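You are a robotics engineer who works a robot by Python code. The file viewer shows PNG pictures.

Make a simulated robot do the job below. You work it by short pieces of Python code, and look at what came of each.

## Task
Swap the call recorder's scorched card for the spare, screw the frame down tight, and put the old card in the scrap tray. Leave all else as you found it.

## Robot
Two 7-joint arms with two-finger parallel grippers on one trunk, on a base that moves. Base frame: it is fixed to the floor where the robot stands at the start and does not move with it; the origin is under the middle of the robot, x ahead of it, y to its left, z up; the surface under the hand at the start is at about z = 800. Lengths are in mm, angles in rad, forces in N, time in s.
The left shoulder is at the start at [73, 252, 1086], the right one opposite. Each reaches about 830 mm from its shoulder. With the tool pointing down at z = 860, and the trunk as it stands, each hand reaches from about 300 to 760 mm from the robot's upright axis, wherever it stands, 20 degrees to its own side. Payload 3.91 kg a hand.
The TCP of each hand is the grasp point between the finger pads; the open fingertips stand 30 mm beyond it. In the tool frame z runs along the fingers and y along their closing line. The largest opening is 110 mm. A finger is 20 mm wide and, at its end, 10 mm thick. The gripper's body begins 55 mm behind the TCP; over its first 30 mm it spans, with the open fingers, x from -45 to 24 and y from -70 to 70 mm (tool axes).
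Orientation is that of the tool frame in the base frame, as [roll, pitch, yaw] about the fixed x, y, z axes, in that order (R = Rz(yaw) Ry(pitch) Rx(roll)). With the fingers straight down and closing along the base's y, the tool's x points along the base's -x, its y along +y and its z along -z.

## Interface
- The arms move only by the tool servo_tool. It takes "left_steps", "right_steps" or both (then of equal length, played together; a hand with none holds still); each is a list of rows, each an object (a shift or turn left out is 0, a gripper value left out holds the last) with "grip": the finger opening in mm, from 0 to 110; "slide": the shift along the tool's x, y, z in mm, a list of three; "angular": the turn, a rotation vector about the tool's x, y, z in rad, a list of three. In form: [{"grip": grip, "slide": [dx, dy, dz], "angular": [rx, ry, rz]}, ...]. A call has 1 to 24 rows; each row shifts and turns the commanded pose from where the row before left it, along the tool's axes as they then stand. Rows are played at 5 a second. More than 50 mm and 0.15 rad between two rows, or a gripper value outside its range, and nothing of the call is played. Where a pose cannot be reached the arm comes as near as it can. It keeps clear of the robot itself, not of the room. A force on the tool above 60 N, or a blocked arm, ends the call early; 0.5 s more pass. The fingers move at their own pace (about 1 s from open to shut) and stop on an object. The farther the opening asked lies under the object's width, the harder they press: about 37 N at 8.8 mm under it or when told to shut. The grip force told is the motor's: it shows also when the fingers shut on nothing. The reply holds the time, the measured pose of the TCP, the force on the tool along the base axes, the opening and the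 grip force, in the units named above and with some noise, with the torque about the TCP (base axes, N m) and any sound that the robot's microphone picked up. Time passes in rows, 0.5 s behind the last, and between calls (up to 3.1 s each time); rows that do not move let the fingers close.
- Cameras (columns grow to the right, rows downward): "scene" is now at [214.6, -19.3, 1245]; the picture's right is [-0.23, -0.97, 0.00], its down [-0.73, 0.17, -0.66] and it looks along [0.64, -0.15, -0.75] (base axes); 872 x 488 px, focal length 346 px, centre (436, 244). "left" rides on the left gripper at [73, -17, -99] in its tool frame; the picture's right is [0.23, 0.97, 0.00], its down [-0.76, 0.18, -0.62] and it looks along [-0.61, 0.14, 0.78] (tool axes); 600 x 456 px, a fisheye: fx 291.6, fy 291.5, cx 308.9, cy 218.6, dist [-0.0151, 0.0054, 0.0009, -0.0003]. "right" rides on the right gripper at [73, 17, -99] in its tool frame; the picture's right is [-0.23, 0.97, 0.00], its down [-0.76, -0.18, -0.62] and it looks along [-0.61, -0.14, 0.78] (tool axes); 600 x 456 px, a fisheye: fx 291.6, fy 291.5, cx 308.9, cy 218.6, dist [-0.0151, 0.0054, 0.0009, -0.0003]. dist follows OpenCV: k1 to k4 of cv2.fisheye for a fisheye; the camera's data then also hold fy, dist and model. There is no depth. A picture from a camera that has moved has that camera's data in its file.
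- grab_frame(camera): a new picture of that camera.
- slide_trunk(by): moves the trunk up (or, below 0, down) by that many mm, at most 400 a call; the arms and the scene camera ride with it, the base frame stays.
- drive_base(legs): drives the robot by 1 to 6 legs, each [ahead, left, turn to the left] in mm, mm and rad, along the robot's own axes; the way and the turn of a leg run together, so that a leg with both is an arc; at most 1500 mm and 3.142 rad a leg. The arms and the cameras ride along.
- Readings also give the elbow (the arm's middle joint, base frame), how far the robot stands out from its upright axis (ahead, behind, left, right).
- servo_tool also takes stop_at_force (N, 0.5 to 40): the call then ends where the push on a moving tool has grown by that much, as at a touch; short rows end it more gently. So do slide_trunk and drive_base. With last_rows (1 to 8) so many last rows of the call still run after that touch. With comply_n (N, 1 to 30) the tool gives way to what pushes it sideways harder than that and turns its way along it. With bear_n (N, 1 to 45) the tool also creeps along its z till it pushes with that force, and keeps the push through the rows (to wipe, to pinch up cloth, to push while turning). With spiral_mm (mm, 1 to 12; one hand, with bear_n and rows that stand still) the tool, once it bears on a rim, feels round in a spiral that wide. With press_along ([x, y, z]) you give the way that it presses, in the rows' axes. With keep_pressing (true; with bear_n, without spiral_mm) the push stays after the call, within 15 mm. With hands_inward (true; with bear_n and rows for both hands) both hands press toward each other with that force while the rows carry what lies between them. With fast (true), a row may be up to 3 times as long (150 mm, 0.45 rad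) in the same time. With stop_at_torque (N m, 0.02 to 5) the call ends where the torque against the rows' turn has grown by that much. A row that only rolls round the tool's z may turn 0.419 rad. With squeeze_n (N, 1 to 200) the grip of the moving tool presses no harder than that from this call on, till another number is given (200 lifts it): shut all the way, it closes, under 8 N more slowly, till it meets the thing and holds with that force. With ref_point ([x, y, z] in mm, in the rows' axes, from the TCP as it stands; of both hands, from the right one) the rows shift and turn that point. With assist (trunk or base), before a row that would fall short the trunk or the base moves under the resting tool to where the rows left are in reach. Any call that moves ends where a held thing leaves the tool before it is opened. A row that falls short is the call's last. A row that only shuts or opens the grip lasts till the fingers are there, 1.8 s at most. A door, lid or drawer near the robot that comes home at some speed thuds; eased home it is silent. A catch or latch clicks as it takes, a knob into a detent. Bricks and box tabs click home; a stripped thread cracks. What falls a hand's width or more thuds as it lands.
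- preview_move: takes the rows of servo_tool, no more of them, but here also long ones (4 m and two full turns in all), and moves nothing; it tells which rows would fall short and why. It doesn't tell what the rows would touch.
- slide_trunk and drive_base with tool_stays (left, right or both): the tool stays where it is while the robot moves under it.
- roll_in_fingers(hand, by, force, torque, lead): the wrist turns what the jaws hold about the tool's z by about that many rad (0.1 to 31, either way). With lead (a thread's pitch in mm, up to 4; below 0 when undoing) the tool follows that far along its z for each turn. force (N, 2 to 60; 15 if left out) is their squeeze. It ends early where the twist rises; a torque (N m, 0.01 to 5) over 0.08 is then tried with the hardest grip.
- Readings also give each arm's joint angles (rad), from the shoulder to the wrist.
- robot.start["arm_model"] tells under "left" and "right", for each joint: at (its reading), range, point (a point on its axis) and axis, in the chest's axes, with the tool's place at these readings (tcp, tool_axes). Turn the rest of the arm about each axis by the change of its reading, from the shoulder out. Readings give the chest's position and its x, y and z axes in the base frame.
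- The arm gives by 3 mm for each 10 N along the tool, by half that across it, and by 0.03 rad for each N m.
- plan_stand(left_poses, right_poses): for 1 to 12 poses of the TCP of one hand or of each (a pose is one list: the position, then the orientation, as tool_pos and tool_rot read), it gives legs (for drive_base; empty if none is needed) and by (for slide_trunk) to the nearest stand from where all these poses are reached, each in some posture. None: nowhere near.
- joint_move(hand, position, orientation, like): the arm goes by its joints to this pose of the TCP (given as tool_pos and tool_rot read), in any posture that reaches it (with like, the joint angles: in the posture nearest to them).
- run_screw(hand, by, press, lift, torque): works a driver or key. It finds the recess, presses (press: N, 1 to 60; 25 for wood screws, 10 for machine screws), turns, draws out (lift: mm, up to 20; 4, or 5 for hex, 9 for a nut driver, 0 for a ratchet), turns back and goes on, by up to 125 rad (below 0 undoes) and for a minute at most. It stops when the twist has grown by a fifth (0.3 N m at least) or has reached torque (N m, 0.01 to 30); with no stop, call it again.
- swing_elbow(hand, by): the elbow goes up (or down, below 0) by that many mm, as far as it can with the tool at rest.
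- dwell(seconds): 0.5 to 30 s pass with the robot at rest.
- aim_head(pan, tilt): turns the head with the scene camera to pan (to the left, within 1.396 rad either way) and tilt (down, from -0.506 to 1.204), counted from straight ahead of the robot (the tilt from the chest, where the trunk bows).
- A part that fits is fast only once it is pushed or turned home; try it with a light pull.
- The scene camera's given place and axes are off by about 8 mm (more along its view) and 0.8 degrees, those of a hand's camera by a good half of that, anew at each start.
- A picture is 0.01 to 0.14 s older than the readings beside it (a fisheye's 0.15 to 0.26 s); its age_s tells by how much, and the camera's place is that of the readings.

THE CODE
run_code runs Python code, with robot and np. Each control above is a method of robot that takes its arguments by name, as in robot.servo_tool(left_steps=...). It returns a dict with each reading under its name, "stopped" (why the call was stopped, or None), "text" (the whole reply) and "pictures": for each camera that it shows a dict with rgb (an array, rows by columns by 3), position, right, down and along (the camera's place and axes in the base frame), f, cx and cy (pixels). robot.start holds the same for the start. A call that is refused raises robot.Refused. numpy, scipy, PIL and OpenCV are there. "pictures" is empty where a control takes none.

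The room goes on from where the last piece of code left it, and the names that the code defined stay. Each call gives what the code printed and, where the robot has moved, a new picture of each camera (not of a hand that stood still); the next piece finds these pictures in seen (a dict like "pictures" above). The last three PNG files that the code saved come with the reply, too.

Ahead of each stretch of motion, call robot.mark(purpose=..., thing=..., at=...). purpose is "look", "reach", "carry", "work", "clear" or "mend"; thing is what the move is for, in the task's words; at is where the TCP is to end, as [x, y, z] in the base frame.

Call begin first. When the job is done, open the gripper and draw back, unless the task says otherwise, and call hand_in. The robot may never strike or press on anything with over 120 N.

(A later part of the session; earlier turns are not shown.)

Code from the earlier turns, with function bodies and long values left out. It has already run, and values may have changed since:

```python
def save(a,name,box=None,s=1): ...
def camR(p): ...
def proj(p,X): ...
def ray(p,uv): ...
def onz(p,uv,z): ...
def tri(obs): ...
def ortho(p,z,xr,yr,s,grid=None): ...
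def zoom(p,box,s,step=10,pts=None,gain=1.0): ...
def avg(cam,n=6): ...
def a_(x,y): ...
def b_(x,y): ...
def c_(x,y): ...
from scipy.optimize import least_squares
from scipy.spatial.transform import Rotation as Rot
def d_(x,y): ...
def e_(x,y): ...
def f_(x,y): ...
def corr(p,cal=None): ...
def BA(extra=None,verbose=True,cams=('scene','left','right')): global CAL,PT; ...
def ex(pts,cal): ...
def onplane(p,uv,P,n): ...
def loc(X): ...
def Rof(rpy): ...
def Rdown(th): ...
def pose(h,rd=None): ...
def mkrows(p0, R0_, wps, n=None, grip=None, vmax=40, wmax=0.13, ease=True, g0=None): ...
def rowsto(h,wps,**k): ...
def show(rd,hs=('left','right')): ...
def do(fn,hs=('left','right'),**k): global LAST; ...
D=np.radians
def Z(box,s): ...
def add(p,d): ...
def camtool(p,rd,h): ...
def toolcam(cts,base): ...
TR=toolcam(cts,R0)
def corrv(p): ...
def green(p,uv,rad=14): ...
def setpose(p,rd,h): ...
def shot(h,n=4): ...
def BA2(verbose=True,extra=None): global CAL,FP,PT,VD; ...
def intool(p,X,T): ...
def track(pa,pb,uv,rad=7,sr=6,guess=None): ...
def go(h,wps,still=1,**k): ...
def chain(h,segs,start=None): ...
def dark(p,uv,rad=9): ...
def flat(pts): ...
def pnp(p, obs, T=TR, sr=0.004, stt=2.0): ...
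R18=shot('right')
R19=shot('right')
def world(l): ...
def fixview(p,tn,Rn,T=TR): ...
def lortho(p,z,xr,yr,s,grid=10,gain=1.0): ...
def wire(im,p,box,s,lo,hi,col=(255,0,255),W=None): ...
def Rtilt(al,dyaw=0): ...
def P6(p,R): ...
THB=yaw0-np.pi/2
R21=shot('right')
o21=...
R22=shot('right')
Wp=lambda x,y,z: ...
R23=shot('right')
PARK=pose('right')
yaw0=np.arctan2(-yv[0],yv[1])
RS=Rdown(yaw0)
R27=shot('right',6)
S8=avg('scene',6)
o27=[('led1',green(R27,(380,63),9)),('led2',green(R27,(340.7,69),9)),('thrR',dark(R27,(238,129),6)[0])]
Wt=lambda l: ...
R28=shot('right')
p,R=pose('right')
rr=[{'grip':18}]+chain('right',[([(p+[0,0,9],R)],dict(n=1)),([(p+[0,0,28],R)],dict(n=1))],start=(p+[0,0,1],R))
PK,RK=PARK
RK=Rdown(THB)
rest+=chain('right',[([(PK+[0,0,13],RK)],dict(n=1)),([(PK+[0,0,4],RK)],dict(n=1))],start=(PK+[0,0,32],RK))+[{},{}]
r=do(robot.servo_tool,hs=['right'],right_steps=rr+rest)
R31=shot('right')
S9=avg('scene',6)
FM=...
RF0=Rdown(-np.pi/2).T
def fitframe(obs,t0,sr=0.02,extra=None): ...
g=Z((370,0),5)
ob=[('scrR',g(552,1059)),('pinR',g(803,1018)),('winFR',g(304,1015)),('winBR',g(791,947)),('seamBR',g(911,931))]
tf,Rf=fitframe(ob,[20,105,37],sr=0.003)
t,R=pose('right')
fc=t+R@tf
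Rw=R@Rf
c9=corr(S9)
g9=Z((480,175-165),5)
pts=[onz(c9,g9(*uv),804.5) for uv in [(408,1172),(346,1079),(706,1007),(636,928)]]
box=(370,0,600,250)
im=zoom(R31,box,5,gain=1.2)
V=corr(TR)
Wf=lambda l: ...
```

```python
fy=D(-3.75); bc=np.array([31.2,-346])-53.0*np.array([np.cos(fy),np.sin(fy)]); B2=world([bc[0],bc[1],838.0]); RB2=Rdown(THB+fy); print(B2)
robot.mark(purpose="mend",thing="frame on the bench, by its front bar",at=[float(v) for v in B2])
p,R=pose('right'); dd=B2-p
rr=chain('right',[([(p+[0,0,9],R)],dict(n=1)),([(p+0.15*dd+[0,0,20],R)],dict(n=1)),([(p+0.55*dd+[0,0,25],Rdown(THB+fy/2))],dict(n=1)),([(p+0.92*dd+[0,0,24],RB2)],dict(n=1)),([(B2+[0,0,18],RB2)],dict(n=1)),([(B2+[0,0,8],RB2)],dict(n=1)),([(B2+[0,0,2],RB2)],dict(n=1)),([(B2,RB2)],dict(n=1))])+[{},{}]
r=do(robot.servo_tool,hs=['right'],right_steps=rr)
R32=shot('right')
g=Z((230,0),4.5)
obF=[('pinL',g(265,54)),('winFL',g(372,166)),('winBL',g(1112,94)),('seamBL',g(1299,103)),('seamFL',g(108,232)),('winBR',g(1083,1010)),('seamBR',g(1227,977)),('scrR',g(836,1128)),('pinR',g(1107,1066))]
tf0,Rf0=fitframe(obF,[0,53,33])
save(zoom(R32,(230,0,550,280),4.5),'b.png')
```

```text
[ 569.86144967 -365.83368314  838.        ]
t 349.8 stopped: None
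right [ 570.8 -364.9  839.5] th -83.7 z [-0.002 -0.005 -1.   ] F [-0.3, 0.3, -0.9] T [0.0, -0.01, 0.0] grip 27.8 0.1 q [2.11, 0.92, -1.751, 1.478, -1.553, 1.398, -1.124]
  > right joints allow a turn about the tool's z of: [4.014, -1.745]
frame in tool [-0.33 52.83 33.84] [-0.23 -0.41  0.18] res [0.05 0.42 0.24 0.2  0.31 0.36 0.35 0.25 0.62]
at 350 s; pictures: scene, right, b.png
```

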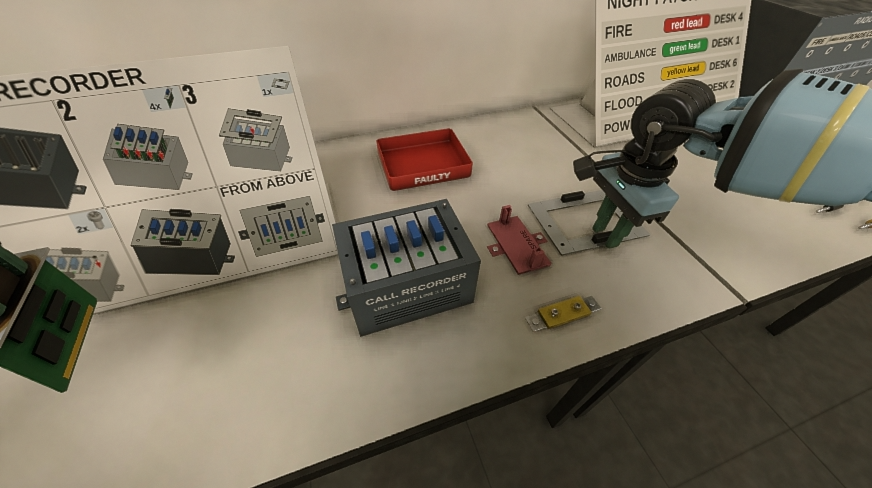

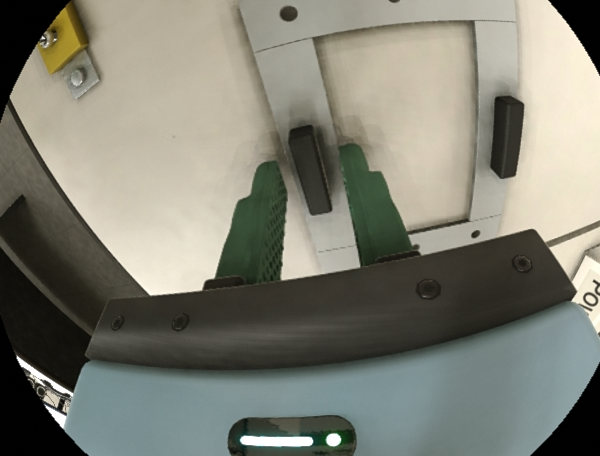

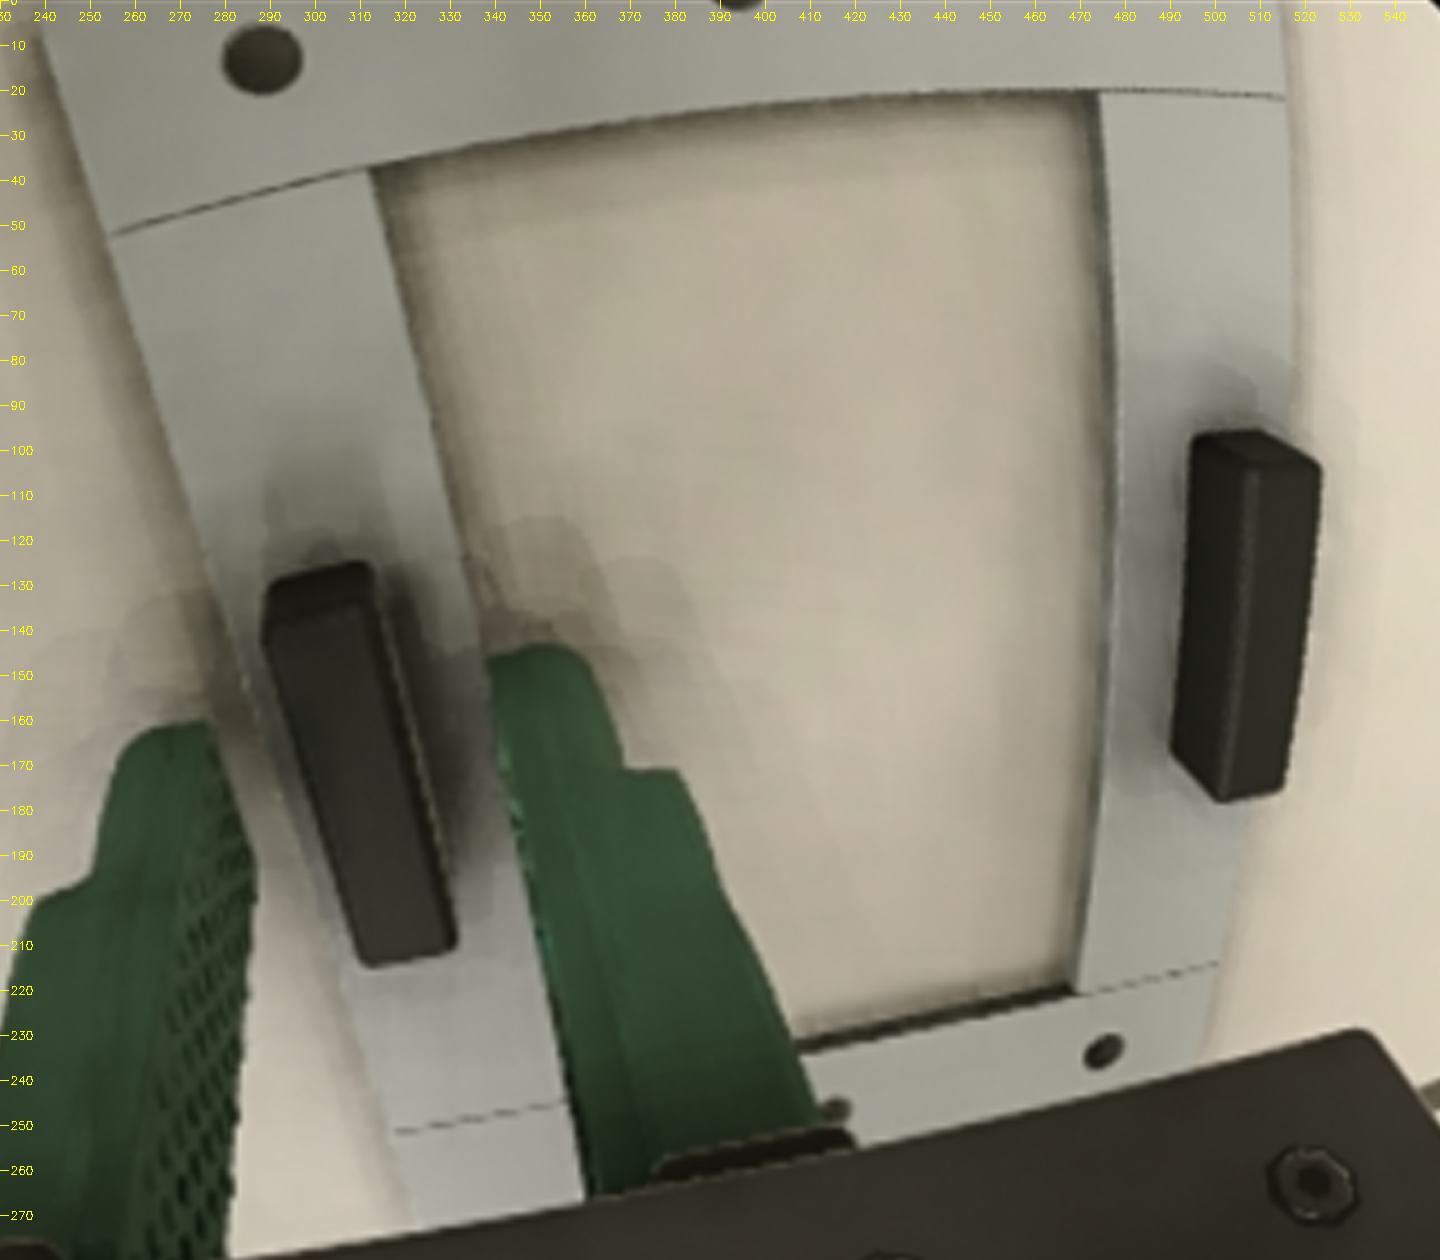

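```python
ob=[('pinL',g(262,60)),('winFL',g(368,168)),('winBL',g(1099,89)),('seamBL',g(1285,98)),('seamFL',g(110,235)),('winBR',g(1076,995)),('seamBR',g(1220,963)),('pinR',g(1103,1051))]
tf,Rf=fitframe(ob,[0,53,35])
dR=Rf@Rf0.T; dv=Rot.from_matrix(dR).as_rotvec(); dt=tf-dR@(tf0+[0,0,-0.5]); print(dt.round(2),np.degrees(dv).round(2))
dv[:2]*=0.5
r=do(robot.servo_tool,hs=['right'],right_steps=[{'slide':[float(v) for v in dt],'angular':[float(v) for v in dv],'grip':18},{'grip':0},{},{}])
```

```text
frame in tool [-0.36 52.81 36.77] [-0.71  0.03 -0.22] res [0.13 0.32 0.66 0.33 0.26 0.18 0.14 0.34]
[-0.65 -0.29  3.86] [-0.47  0.43 -0.4 ]
t 350.9 stopped: None
right [ 570.6 -366.6  836.9] th -83.3 z [ 0.006  0.002 -1.   ] F [-0.1, -0.1, 2.6] T [-0.08, 0.08, -0.01] grip 11.4 36.8 q [2.105, 0.925, -1.749, 1.482, -1.557, 1.388, -1.134]
  > right joints allow a turn about the tool's z of: [4.014, -1.745]
at 351 s; pictures: scene, right
```

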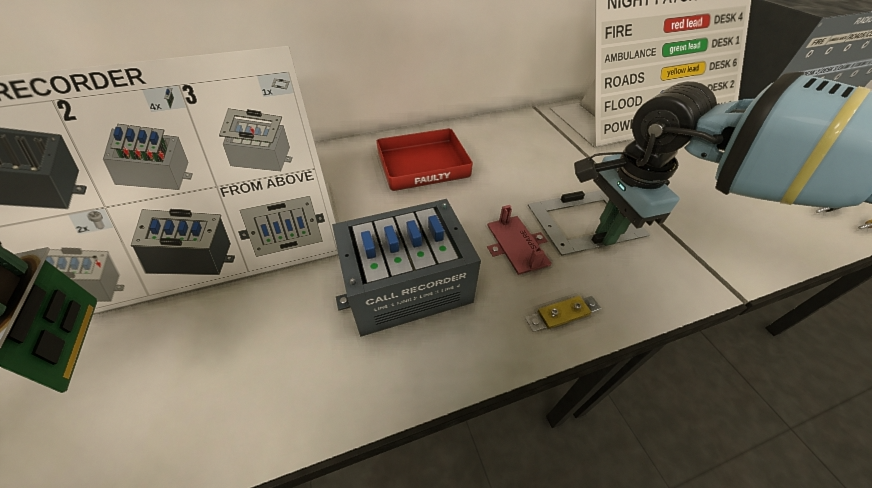

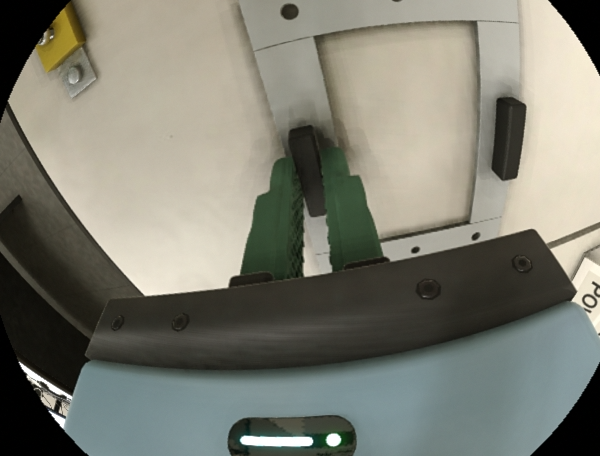

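```python
robot.mark(purpose="carry",thing="frame, back onto the recorder",at=[float(v) for v in world([-53.4,0,936.6])])
p,R=pose('right'); RB=Rdown(THB)
rr=chain('right',[([(p+[0,0,10],R)],dict(n=1)),([(p+[0,0,32],R)],dict(n=1)),
  ([(p+[0,4,70],R),(world([-35,-295,960]),RB),(world([-48,-225,986]),RB),(world([-53.4,-25,987]),RB)],dict(vmax=40,ease=False)),
  ([(world([-53.4,-3,982]),RB)],dict(n=1)),([(world([-53.4,0,969]),RB)],dict(n=1)),([(world([-53.4,0,956]),RB)],dict(n=1)),([(world([-53.4,0,950]),RB)],dict(n=1))])+[{},{}]
print(len(rr),robot.preview_move(right_steps=rr)['text'])
r=do(robot.servo_tool,hs=['right'],right_steps=rr)
R33=shot('right',6)
save(zoom(R33,(230,0,550,280),4.5,pts=[proj(corr(R33),PT[k]) for k in ('led1','led2','led4','thrR','pinL','pinR')]),'b.png')
```

```text
18 every row is in reach
t 354.6 stopped: None
right [476.8 -33.  948.8] th -79.8 z [-0.007 -0.    -1.   ] F [-0.3, -0.1, -2.2] T [0.02, 0.05, 0.01] grip 11.4 37.1 q [2.286, 0.328, -1.649, 1.724, -1.396, 1.527, -0.363]
  > right joints allow a turn about the tool's z of: [3.84, -2.618]
at 355 s; pictures: scene, right, b.png
```

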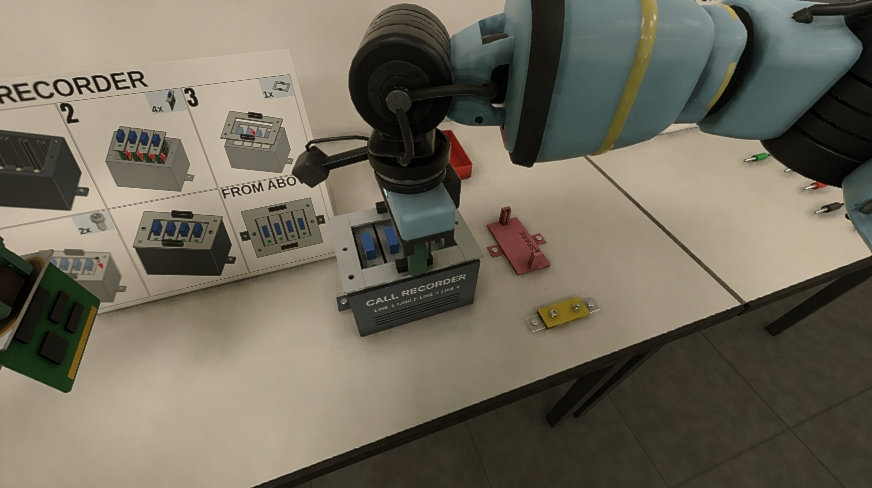

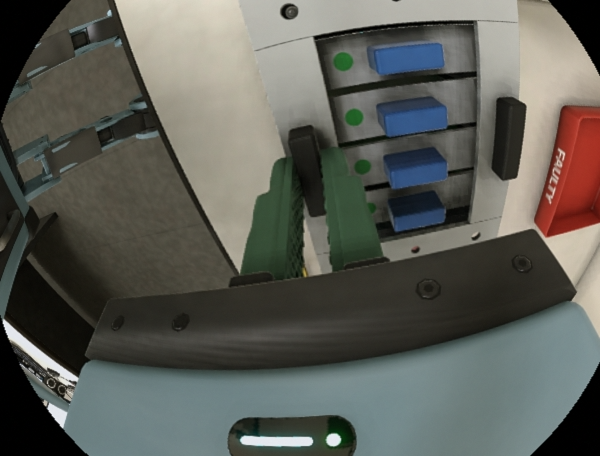

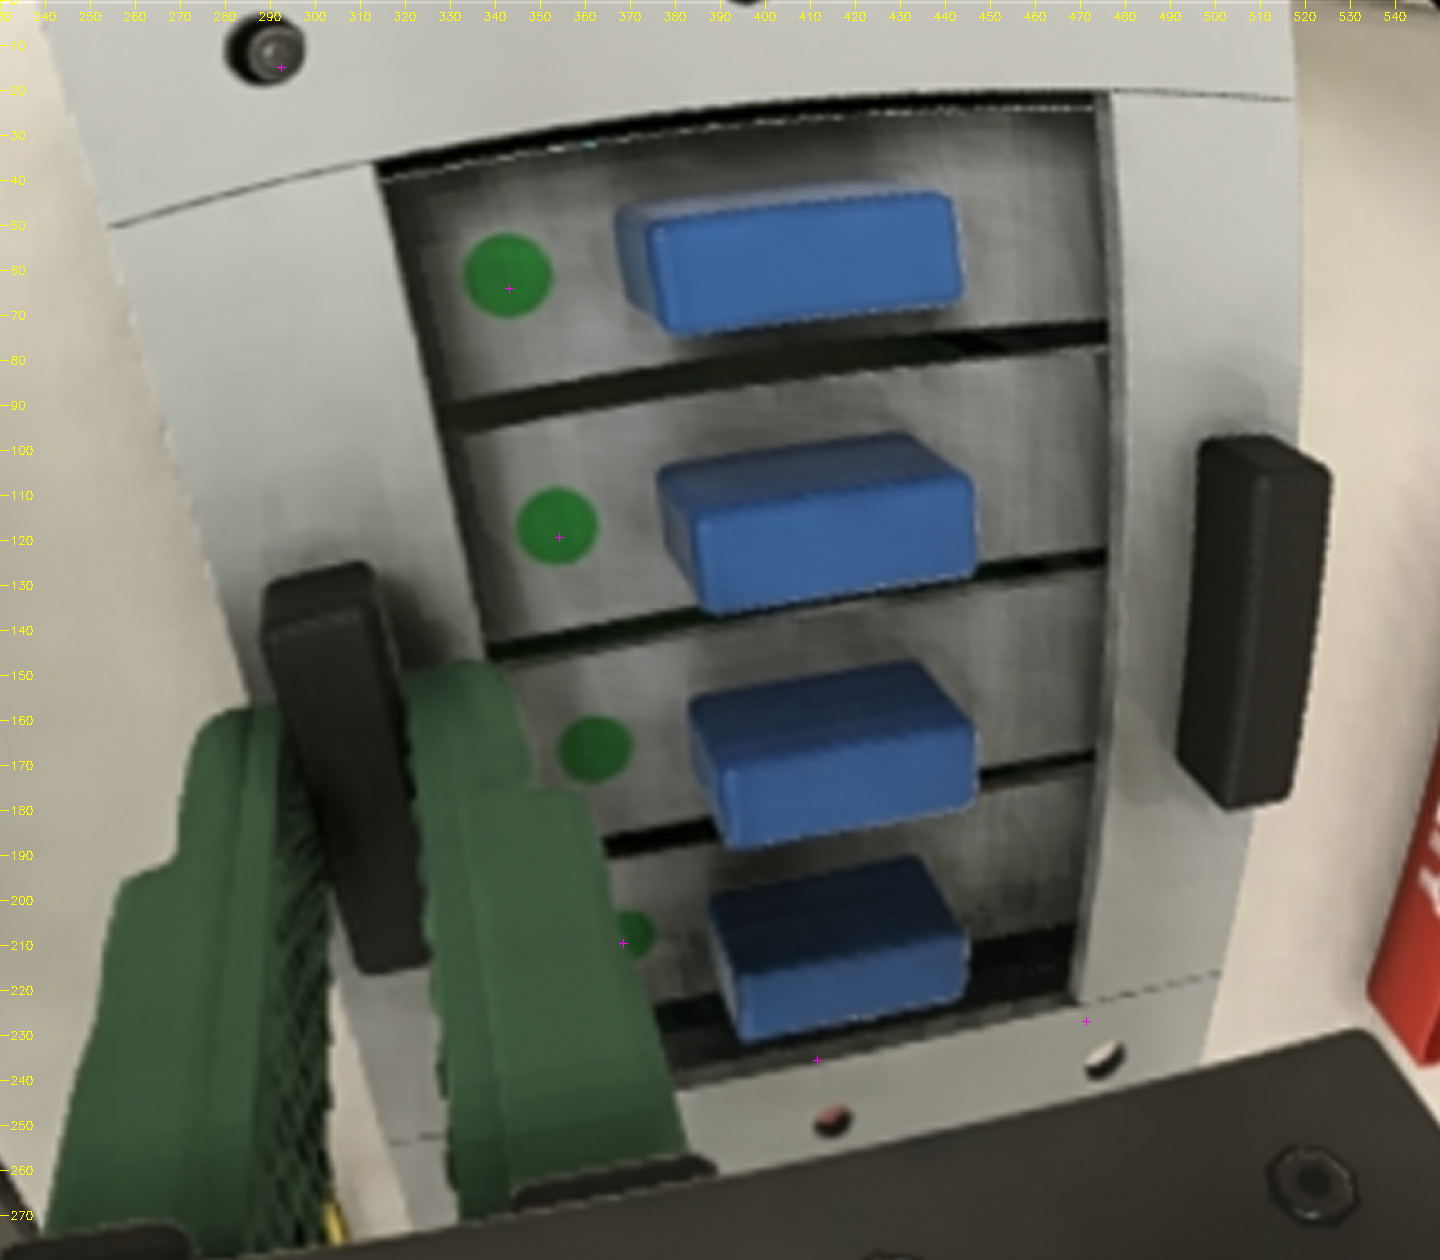

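```python
PT['led3']=world([-27.8,-14.8,899.0])
ob=[(k,track(R22,R33,uv,rad=6,sr=4)[0]) for k,uv in obF if k not in('pinL','pinR','scrR','winBR')]+[('pinL',g(264,50)),('scrR',g(833,1121)),('pinR',g(1105,1059)),('winBR',g(1079,1003))]
tf,Rf=fitframe(ob,[0,53,33])
o33=[('led1',green(R33,(343,61),13)),('led2',green(R33,(354,117),12)),('led3',green(R33,(362,166),10))]
tn,Rn=pnp(R33,o33,sr=0.003)
def frameloc(tn,Rn,tf,Rf):
    Rw=Rn@Rf; c=tn+Rn@tf
    print('centre',loc(c).round(2),'yaw %.2f'%np.degrees(np.arctan2(Rw[1,0],Rw[0,0])-yaw0),'normal',Rw[:,2].round(4),'pins',[loc(c+Rw@np.array(FM[k])).round(2).tolist() for k in('pinL','pinR')]); return c,Rw
c1,Rw1=frameloc(tn,Rn,tf,Rf)
# reference: the seated frame at the first grip
ob21=[(k,track(R22,R21,uv,rad=6,sr=4)[0]) for k,uv in obF if k not in('pinL','pinR','winBR')]
tfr,Rfr=fitframe(ob21,[0,53,33]); tr_,Rr_=pnp(R21,o21[:2]+[('pinL',o21[2][1]),('pinR',o21[3][1])],sr=0.003)
c0_,Rw0=frameloc(tr_,Rr_,tfr,Rfr)
```

```text
frame in tool [ 0.   52.82 34.72] [-0.18 -0.19  0.22] res [0.26 0.63 0.29 0.76 0.22 0.22 0.34 0.42 0.17]
pnp shift [ 0.16 -1.45 -0.16] [ 0.  -0.1 -0.6] res [0.12 0.11 0.07]
centre [-1.0500e+00  1.0000e-01  9.1357e+02] yaw -0.30 normal [0.003 0.003 1.   ] pins [[-45.66, 74.33, 913.55], [43.56, -74.14, 913.6]]
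frame in tool [-0.35 52.92 33.8 ] [-0.19 -0.43  0.17] res [0.41 0.48 0.25 0.25 0.26 0.24]
pnp shift [ 0.19 -1.86 -0.45] [ 0.1 -0.7  0.1] res [0.36 0.25 0.5  0.23]
centre [-3.8000e-01  1.0000e-01  9.0308e+02] yaw -0.01 normal [-0.0065  0.0031  1.    ] pins [[-45.36, 74.11, 902.51], [44.6, -73.91, 903.66]]
at 355 s; pictures: none, as the robot has not moved
```

```python
dRw=Rot.from_euler('z',D(0.28)).as_matrix(); cT=world([-0.25,0.05,c1[2]])
R2_=dRw@Rn; t2=cT-R2_@tf
rr=chain('right',[([(t2-[0,0,1.5],R2_)],dict(n=1))],start=(tn,Rn))+[{'slide':[0,0,1.5]}]*3+[{'slide':[0,0,1.0]}]*9
r=do(robot.servo_tool,hs=['right'],right_steps=rr,stop_at_force=5)
R34=shot('right',4)
o34=[('led1',green(R34,(345,65),13)),('led2',green(R34,(357,125),12))]
ob=[(k,track(R22,R34,uv,rad=6,sr=4)[0]) for k,uv in obF if k not in('pinL','pinR','winBR')]
tf,Rf=fitframe(ob,[0,53,33]); tn,Rn=pnp(R34,o34+[('led3',green(R34,(366,176),9))],sr=0.003); frameloc(tn,Rn,tf,Rf)
save(np.hstack([zoom(R21,(230,0,550,280),2.6),zoom(R34,(230,0,550,280),2.6)]),'b.png')
```

```text
t 357.9 stopped: stopped in row 13 (right hand): the force on the tool changed by as much as was asked; the commanded pose now lies on the row's line, as far along as the tool got
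right [477.5 -34.4 935.5] th -79.3 z [ 0.003  0.002 -1.   ] F [0.0, -1.0, 1.3] T [-0.11, 0.1, 0.01] grip 11.4 37.2 q [2.267, 0.328, -1.662, 1.733, -1.426, 1.508, -0.365]
  > right joints allow a turn about the tool's z of: [3.84, -2.618]
  > stopped in row 13 (right hand): the force on the tool changed by as much as was asked; the commanded pose now lies on the row's line, as far along as the tool got
frame in tool [-0.   52.93 34.69] [-0.3  -0.3   0.21] res [0.52 0.45 0.14 0.68 0.15 0.31]
pnp shift [ 0.23 -0.11  1.67] [-0.1  0.   1.8] res [0.06 0.32 0.61]
centre [1.7000e-01 1.9000e-01 9.0267e+02] yaw 0.02 normal [-0.0095  0.0026  1.    ] pins [[-44.85, 74.17, 901.96], [45.19, -73.8, 903.39]]
at 358 s; pictures: scene, right, b.png
```

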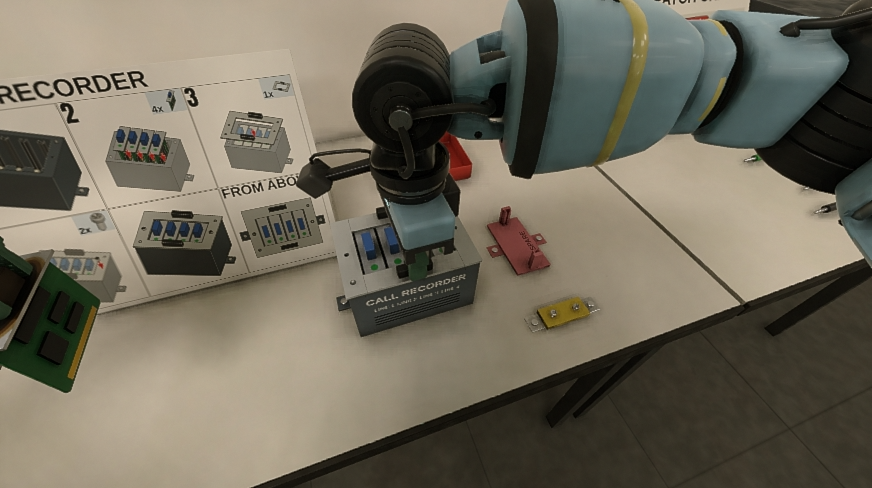

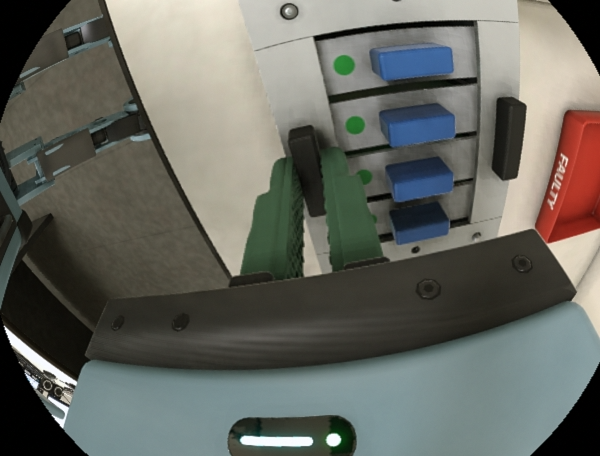

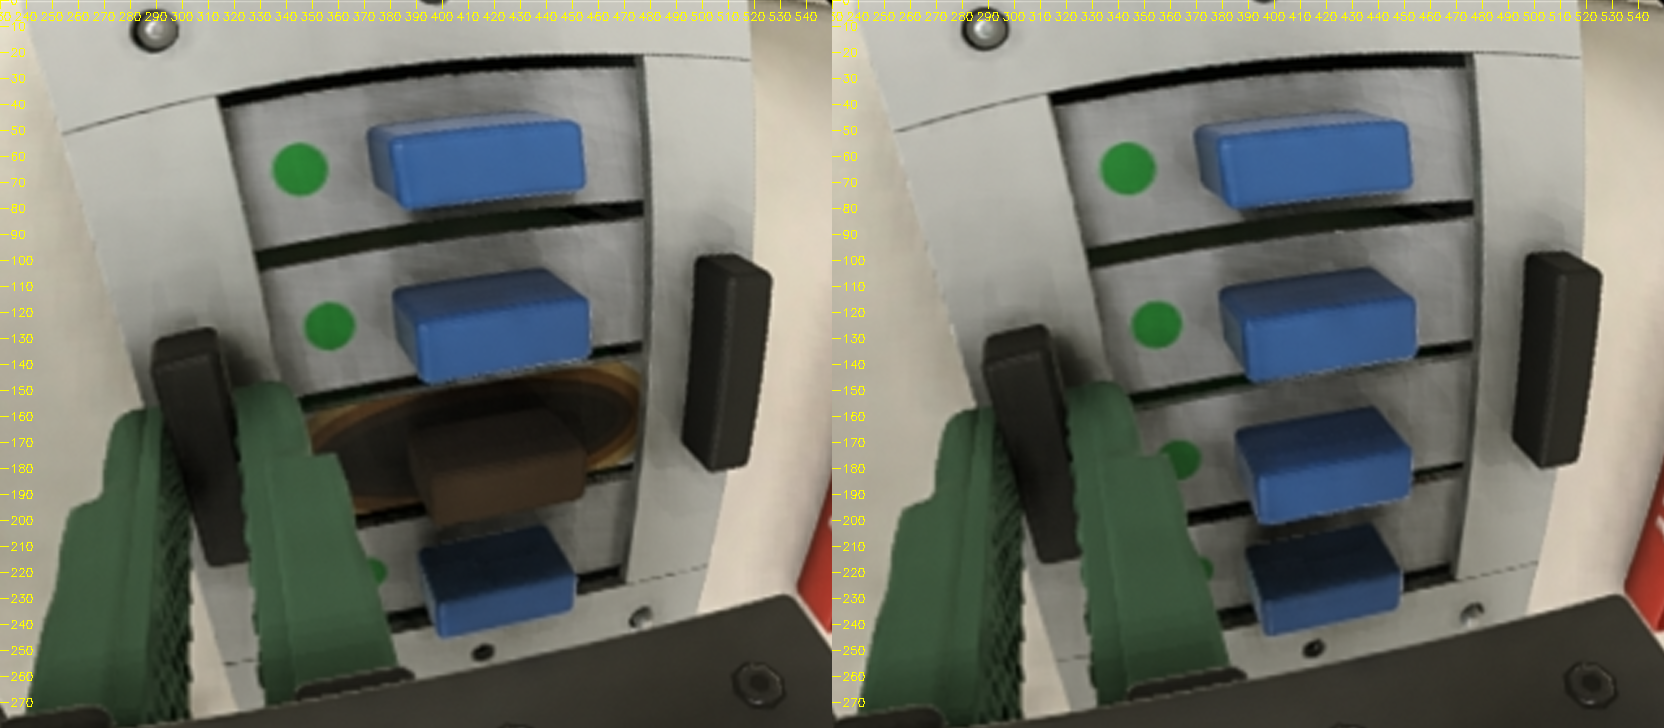

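```python
robot.mark(purpose="clear",thing="frame on the recorder",at=[477,-34,968])
p,R=pose('right'); RS=Rdown(yaw0)
rr=[{'grip':24}]+chain('right',[([(p+[0,0,9],R)],dict(n=1)),([(p+[0,0,27],R)],dict(n=1))])
H1=np.array([444.2,-225.0,0])
rest=mkrows(p+[0,0,27],R,[(world([-75,-40,976]),Rdown(THB+0.3)),(world([-112,-140,955]),Rdown(THB+0.95)),(H1+[0,4,905],Rdown(yaw0-0.15)),(H1+[0,0,876],RS)],vmax=32,wmax=0.145,ease=False,grip=17)
rest+=chain('right',[([(H1+[0,0,861],RS)],dict(n=1)),([(H1+[0,0,855],RS)],dict(n=1))],start=(H1+[0,0,876],RS))+[{},{}]
print(len(rr+rest),robot.preview_move(right_steps=rr+rest)['text'])
robot.mark(purpose="reach",thing="left screw in the screw rest",at=[444.2,-225,839.5])
r=do(robot.servo_tool,hs=['right'],right_steps=rr+rest)
R35=shot('right',6); S10=avg('scene',4); S10['cam']='scene'
save(zoom(R35,(190,110,400,220),7,gain=1.1,pts=[proj(corr(R35),PT[k]) for k in PT]),'b.png')
```

```text
18 every row is in reach
t 361.8 stopped: None
right [ 442.8 -224.6  856.4] th 10.2 z [-0.007 -0.001 -1.   ] F [0.0, 1.8, -0.7] T [-0.02, -0.03, 0.0] grip 17.3 0.0 q [2.063, 0.906, -1.669, 2.079, -1.646, 1.473, -2.142]
  > right joints allow a turn about the tool's z of: [5.061, -0.873]
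at 362 s; pictures: scene, right, b.png
```

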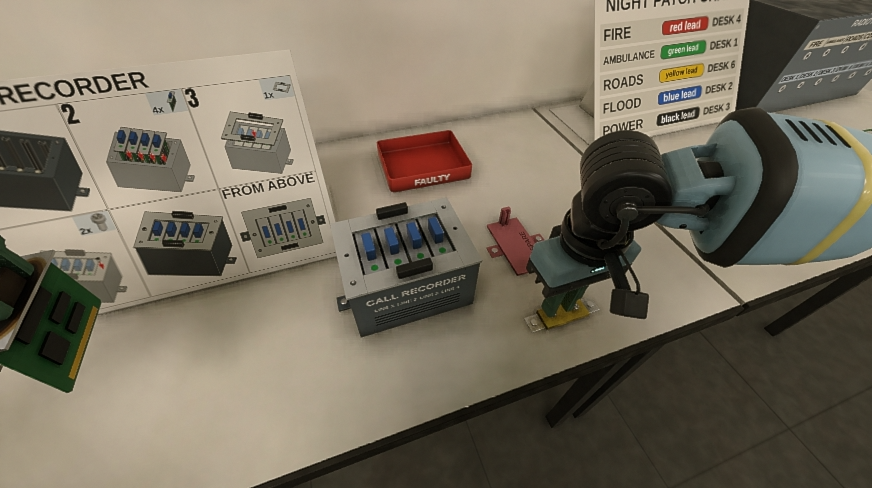

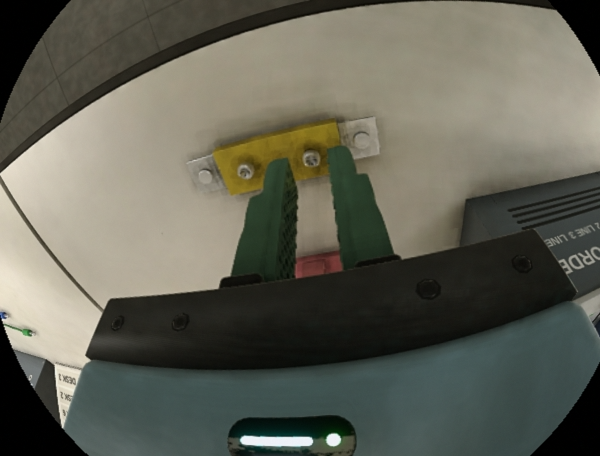

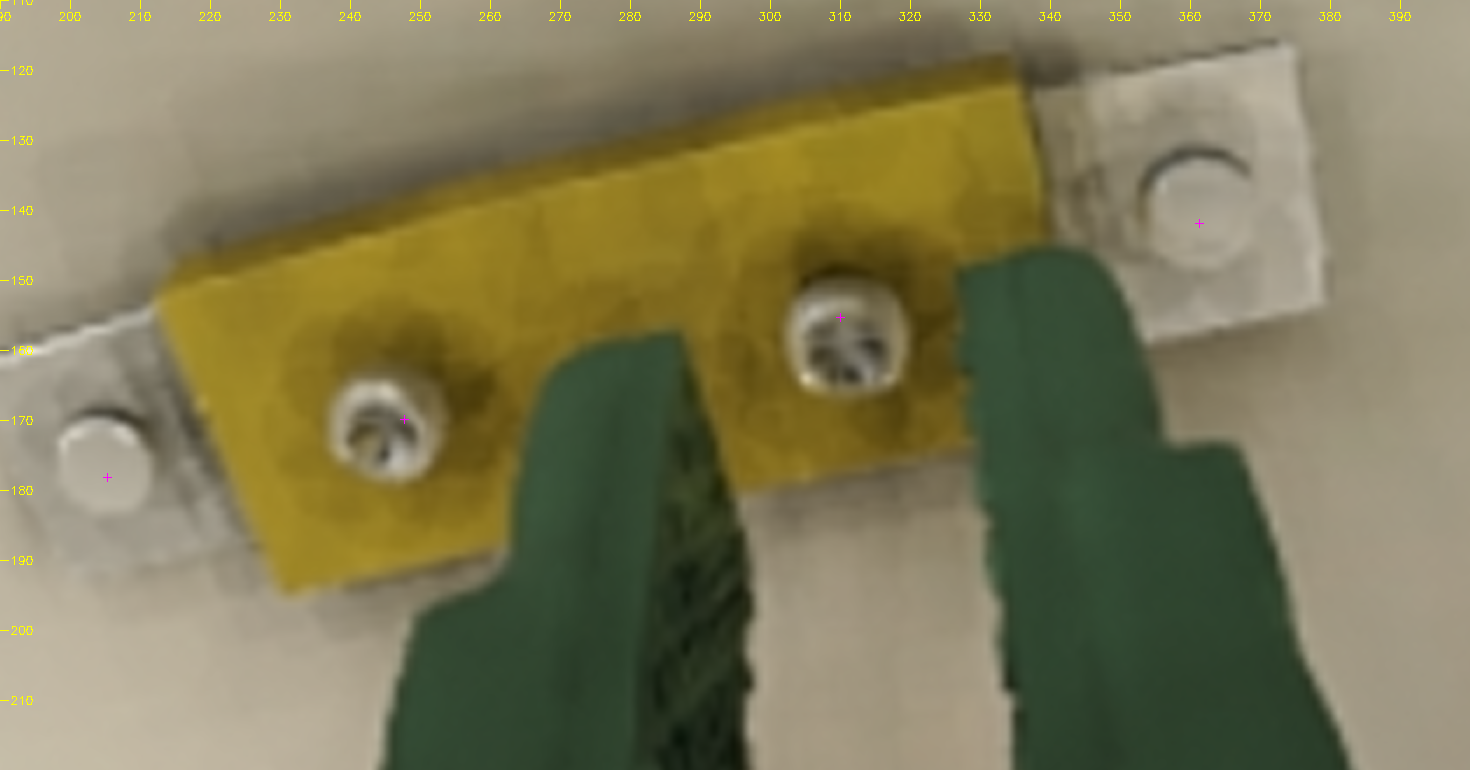

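```python
g=Z((190,110),7)
# block corners, from the earlier picture with the open hole
g18=Z((190,110),7); t18,R18_=pnp(R18,[('hole1',(313.2,152.4)),('boltY1',g18(1211,205)),('boltY2',g18(126,451))]); V18=fixview(R18,t18,R18_)
for k,uv in dict(yFL=(1035,84),yFR=(178,292),yBR=(305,585)).items(): PT[k]=onz(V18,g18(*uv),807.6)
tn,Rn=pnp(R35,[('boltY1',g(1197,207)),('boltY2',g(105,461)),('yFL',g(1018,85)),('yFR',g(155,303)),('yBR',g(284,597))])
V=fixview(R35,tn,Rn)
for nm,uv,hk in (('near',g(847,335),'hole1'),('far',g(387,424),'hole2')):
    for z in (810,811.5,813,814.5): print(nm,z,(loc(onz(V,uv,z))-loc(PT[hk])).round(2),(Rn.T@(onz(V,uv,z)-tn)).round(2))
print((Rn.T@(PT['hole1']-tn)).round(2),Rn[:,2])
V19=corr(R19)
save(np.hstack([zoom(R35,(295,140,327,175),20,gain=1.3),zoom(R35,(229,153,261,188),20,gain=1.3)]),'a.png')
```

```text
pnp shift [-0.18 -0.54 -0.39] [ 0.2 -0.1 -3.4] res [0.66 0.21 0.26]
pnp shift [ 1.1  -0.04  0.55] [-0.8 -0.3 -0.5] res [0.21 0.3  0.24 0.31 0.18]
near 810 [1.82 0.15 2.47] [-2.05 -0.44 46.93]
near 811.5 [1.09 0.3  3.97] [-1.31 -0.29 45.44]
near 813 [0.36 0.44 5.47] [-0.57 -0.14 43.95]
near 814.5 [-0.36  0.59  6.97] [1.600e-01 1.000e-02 4.245e+01]
far 810 [ 0.26 -1.04  2.48] [ -0.47 -37.6   46.89]
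far 811.5 [-0.45 -0.5   3.98] [  0.25 -37.05  45.4 ]
far 813 [-1.16  0.04  5.48] [  0.97 -36.51  43.9 ]
far 814.5 [-1.87  0.58  6.98] [  1.69 -35.97  42.41]
[-0.25 -0.59 49.42] [-6.88902807e-03  1.71594516e-04 -9.99976256e-01]
at 362 s; pictures: a.png
```

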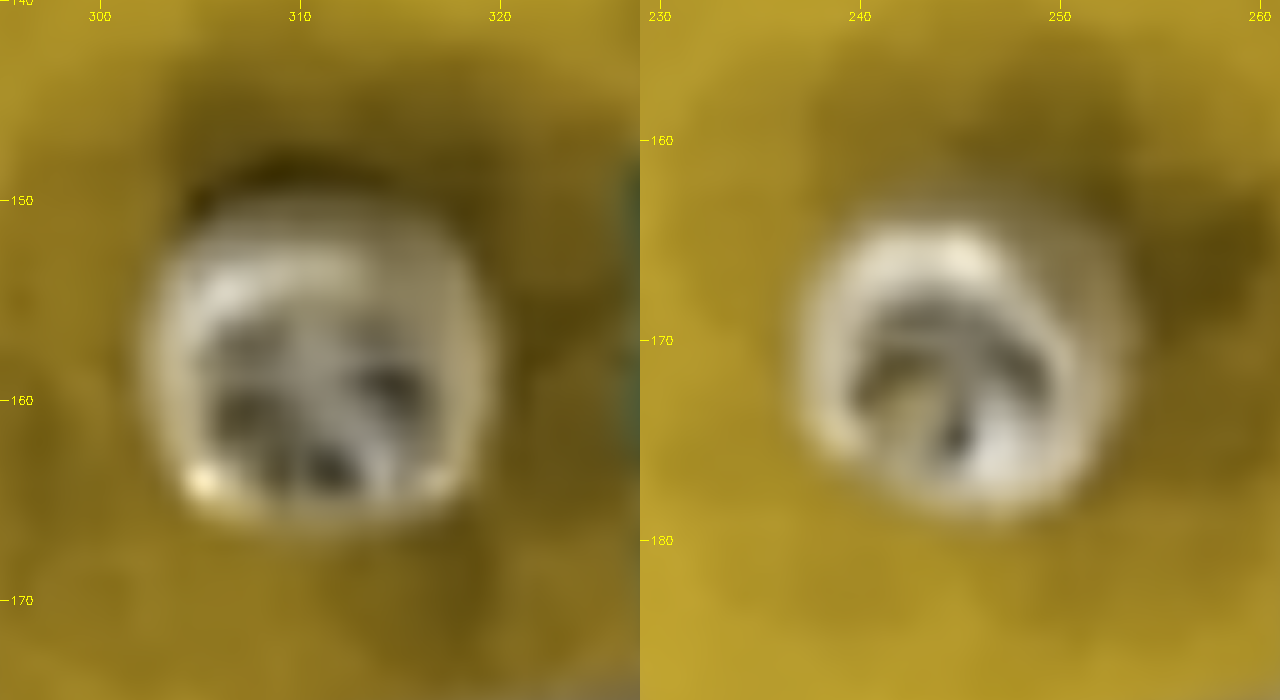

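```python
gz=Z((80,0),6)
t27,R27_=pnp(R27,o27+[('boltY1',gz(479,157)),('boltY2',gz(121,366)),('boltS1',gz(699,808)),('boltS2',gz(385,920))],sr=0.003); V27=fixview(R27,t27,R27_)
t28,R28_=pnp(R28,[('led1',green(R28,(423,88),13)),('led2',green(R28,(362,97),14)),('led4',green(R28,(237,127),13)),('thrR',dark(R28,(206,187),7)[0])],sr=0.003); V28=fixview(R28,t28,R28_)
save(np.hstack([zoom(R27,(90,10,175,75),9,gain=1.2,pts=[proj(V27,PT[k]) for k in ('hole1','hole2','boltY1','boltY2','yFL','yFR','yBR')]),zoom(R28,(40,20,125,85),9,gain=1.2,pts=[proj(V28,PT[k]) for k in ('hole1','hole2','boltY1','boltY2','yFL','yFR','yBR')])]),'a.png')
for nm,uv,u27,hk in (('near',g(847,335),gz(331,233),'hole1'),('far',g(387,424),gz(191,309),'hole2')):
    X,e=tri([(V,uv),(V27,u27)]); print(nm,(loc(X)-loc(PT[hk])).round(2),np.round(e,2))
```

```text
pnp shift [-0.12  0.57 -0.3 ] [-0.4 -0.1 -2.8] res [0.03 0.05 0.12 0.21 0.22 0.33 0.3 ]
pnp shift [ 0.11 -0.88  0.98] [ 1.4 -0.4 -2.3] res [0.13 0.05 0.17 0.31]
near [0.79 0.08 5.27] [0.44 0.44]
far [-0.56 -0.54  4.55] [0.26 0.26]
at 362 s; pictures: a.png
```

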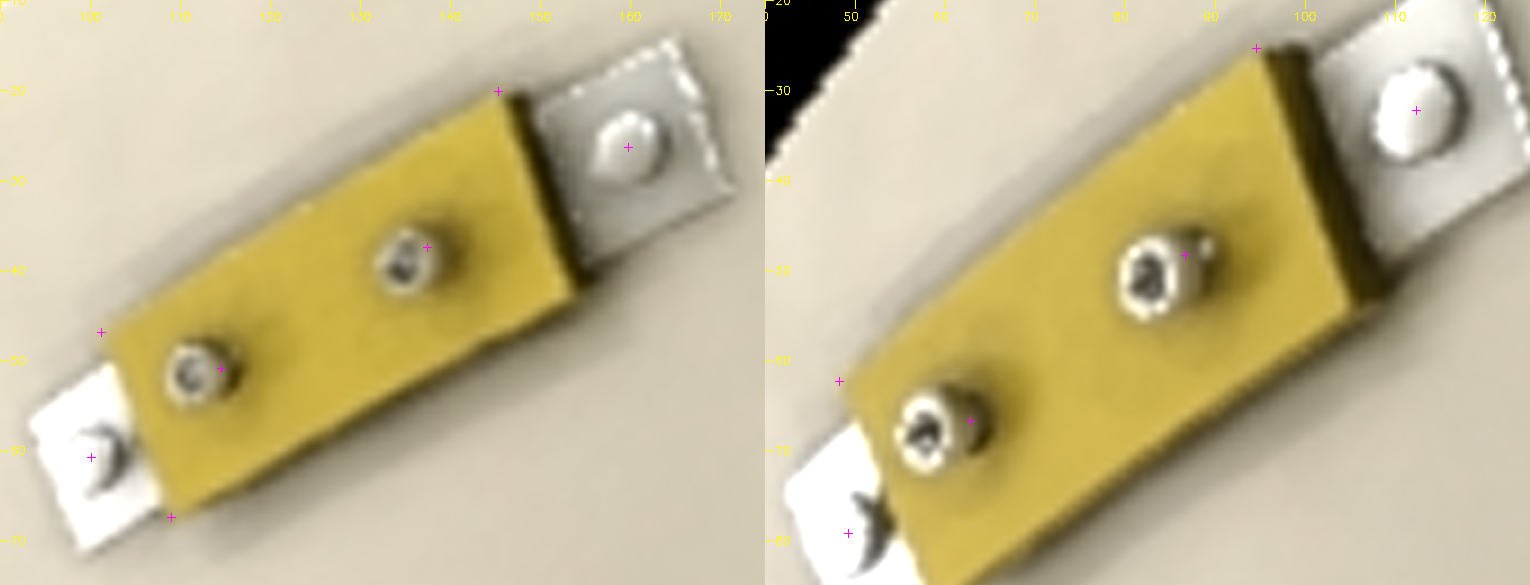

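```python
rr=[{'slide':[-0.4,-0.15,6]},{'slide':[-0.35,-0.1,6]},{'slide':[0,0,3]},{'slide':[0,0,1.2],'grip':13},{'grip':0},{},{}]
r=do(robot.servo_tool,hs=['right'],right_steps=rr,squeeze_n=25)
R36=shot('right',4)
save(np.hstack([zoom(R19,(290,145,335,195),14,gain=1.3),zoom(R36,(290,145,335,195),14,gain=1.3)]),'a.png')
```

```text
t 363.7 stopped: None
right [ 443.9 -225.5  841. ] th 10.3 z [-0.002 -0.002 -1.   ] F [-0.1, 1.4, 0.4] T [-0.03, -0.03, 0.01] grip 7.9 26.3 q [2.032, 0.904, -1.682, 2.072, -1.688, 1.449, -2.143]
  > right joints allow a turn about the tool's z of: [5.061, -0.873]
at 364 s; pictures: scene, right, a.png
```

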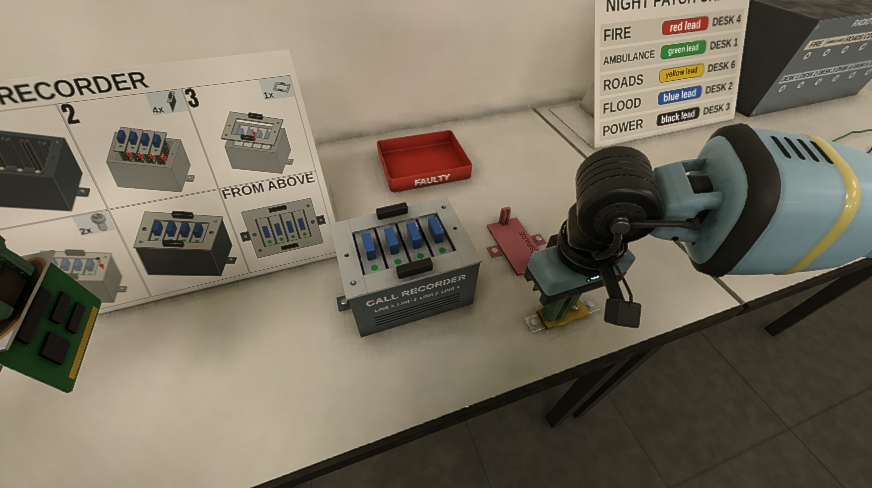

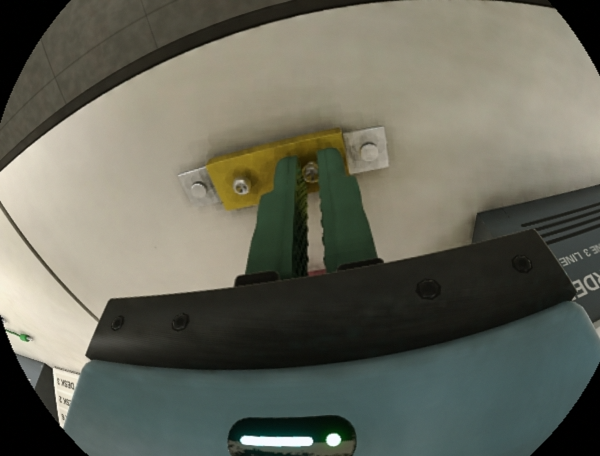

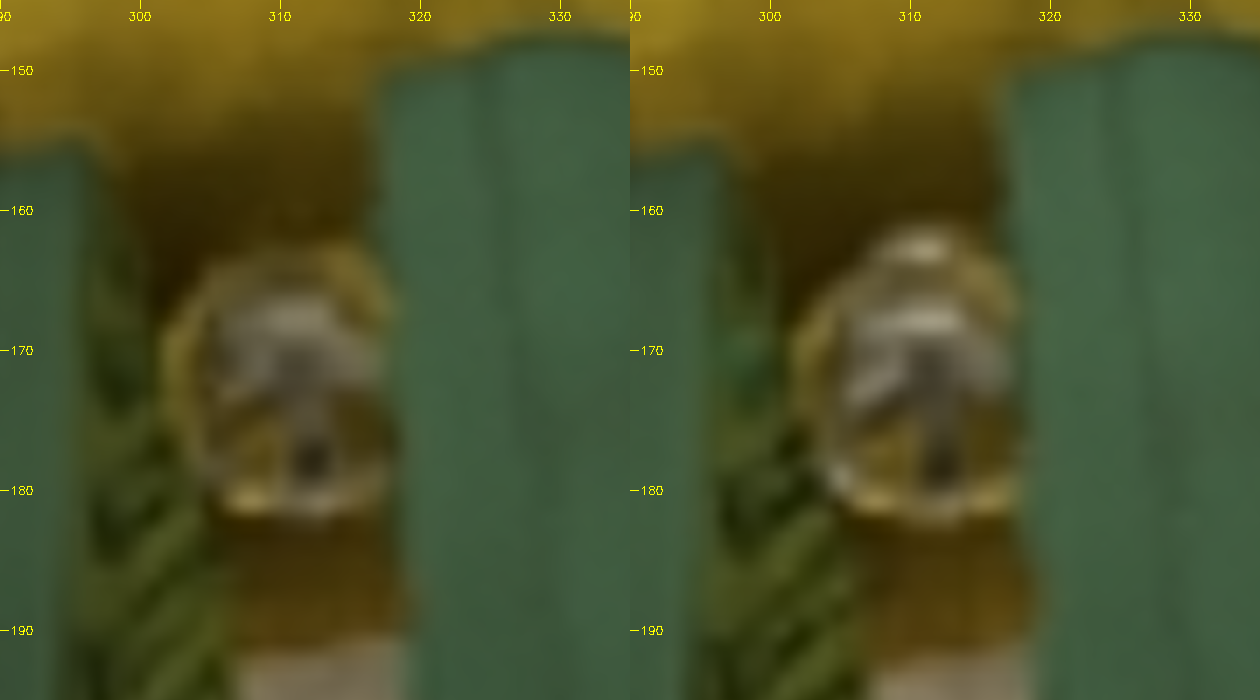

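```python
robot.mark(purpose="carry",thing="left screw, to the frame's left hole",at=[516.6,48.1,941])
p,R=pose('right'); R41=Rdown(D(41)); SL=np.array([516.6,48.1,0])
rr=chain('right',[([(p+[0,0,4],R)],dict(n=1)),([(p+[0,0,15],R)],dict(n=1)),
   ([(p+[0,0,45],R),((448,-205,935),Rdown(D(15))),((458,-150,974),Rdown(D(21))),((485,-50,984),Rdown(D(31))),((512,35,980),Rdown(D(40)))],dict(vmax=36,ease=False)),
   ([(SL+[0,-1,970],R41)],dict(n=1)),([(SL+[0,0,958],R41)],dict(n=1)),([(SL+[0,0,953],R41)],dict(n=1))])+[{},{}]
print(len(rr),robot.preview_move(right_steps=rr)['text'])
r=do(robot.servo_tool,hs=['right'],right_steps=rr)
R37=shot('right',6)
save(np.hstack([zoom(R18,(290,140,335,195),14,gain=1.3),zoom(R37,(290,140,335,195),14,gain=1.3)]),'a.png')
```

```text
17 every row is in reach
t 367.2 stopped: None
right [518.1  47.5 953.4] th 40.8 z [-0.005  0.002 -1.   ] F [-0.8, 0.9, -1.7] T [-0.02, 0.03, 0.01] grip 7.9 26.1 q [2.196, 0.047, -1.552, 1.328, -1.477, 1.618, -2.569]
  > right joints allow a turn about the tool's z of: [5.934, -0.349]
at 367 s; pictures: scene, right, a.png
```

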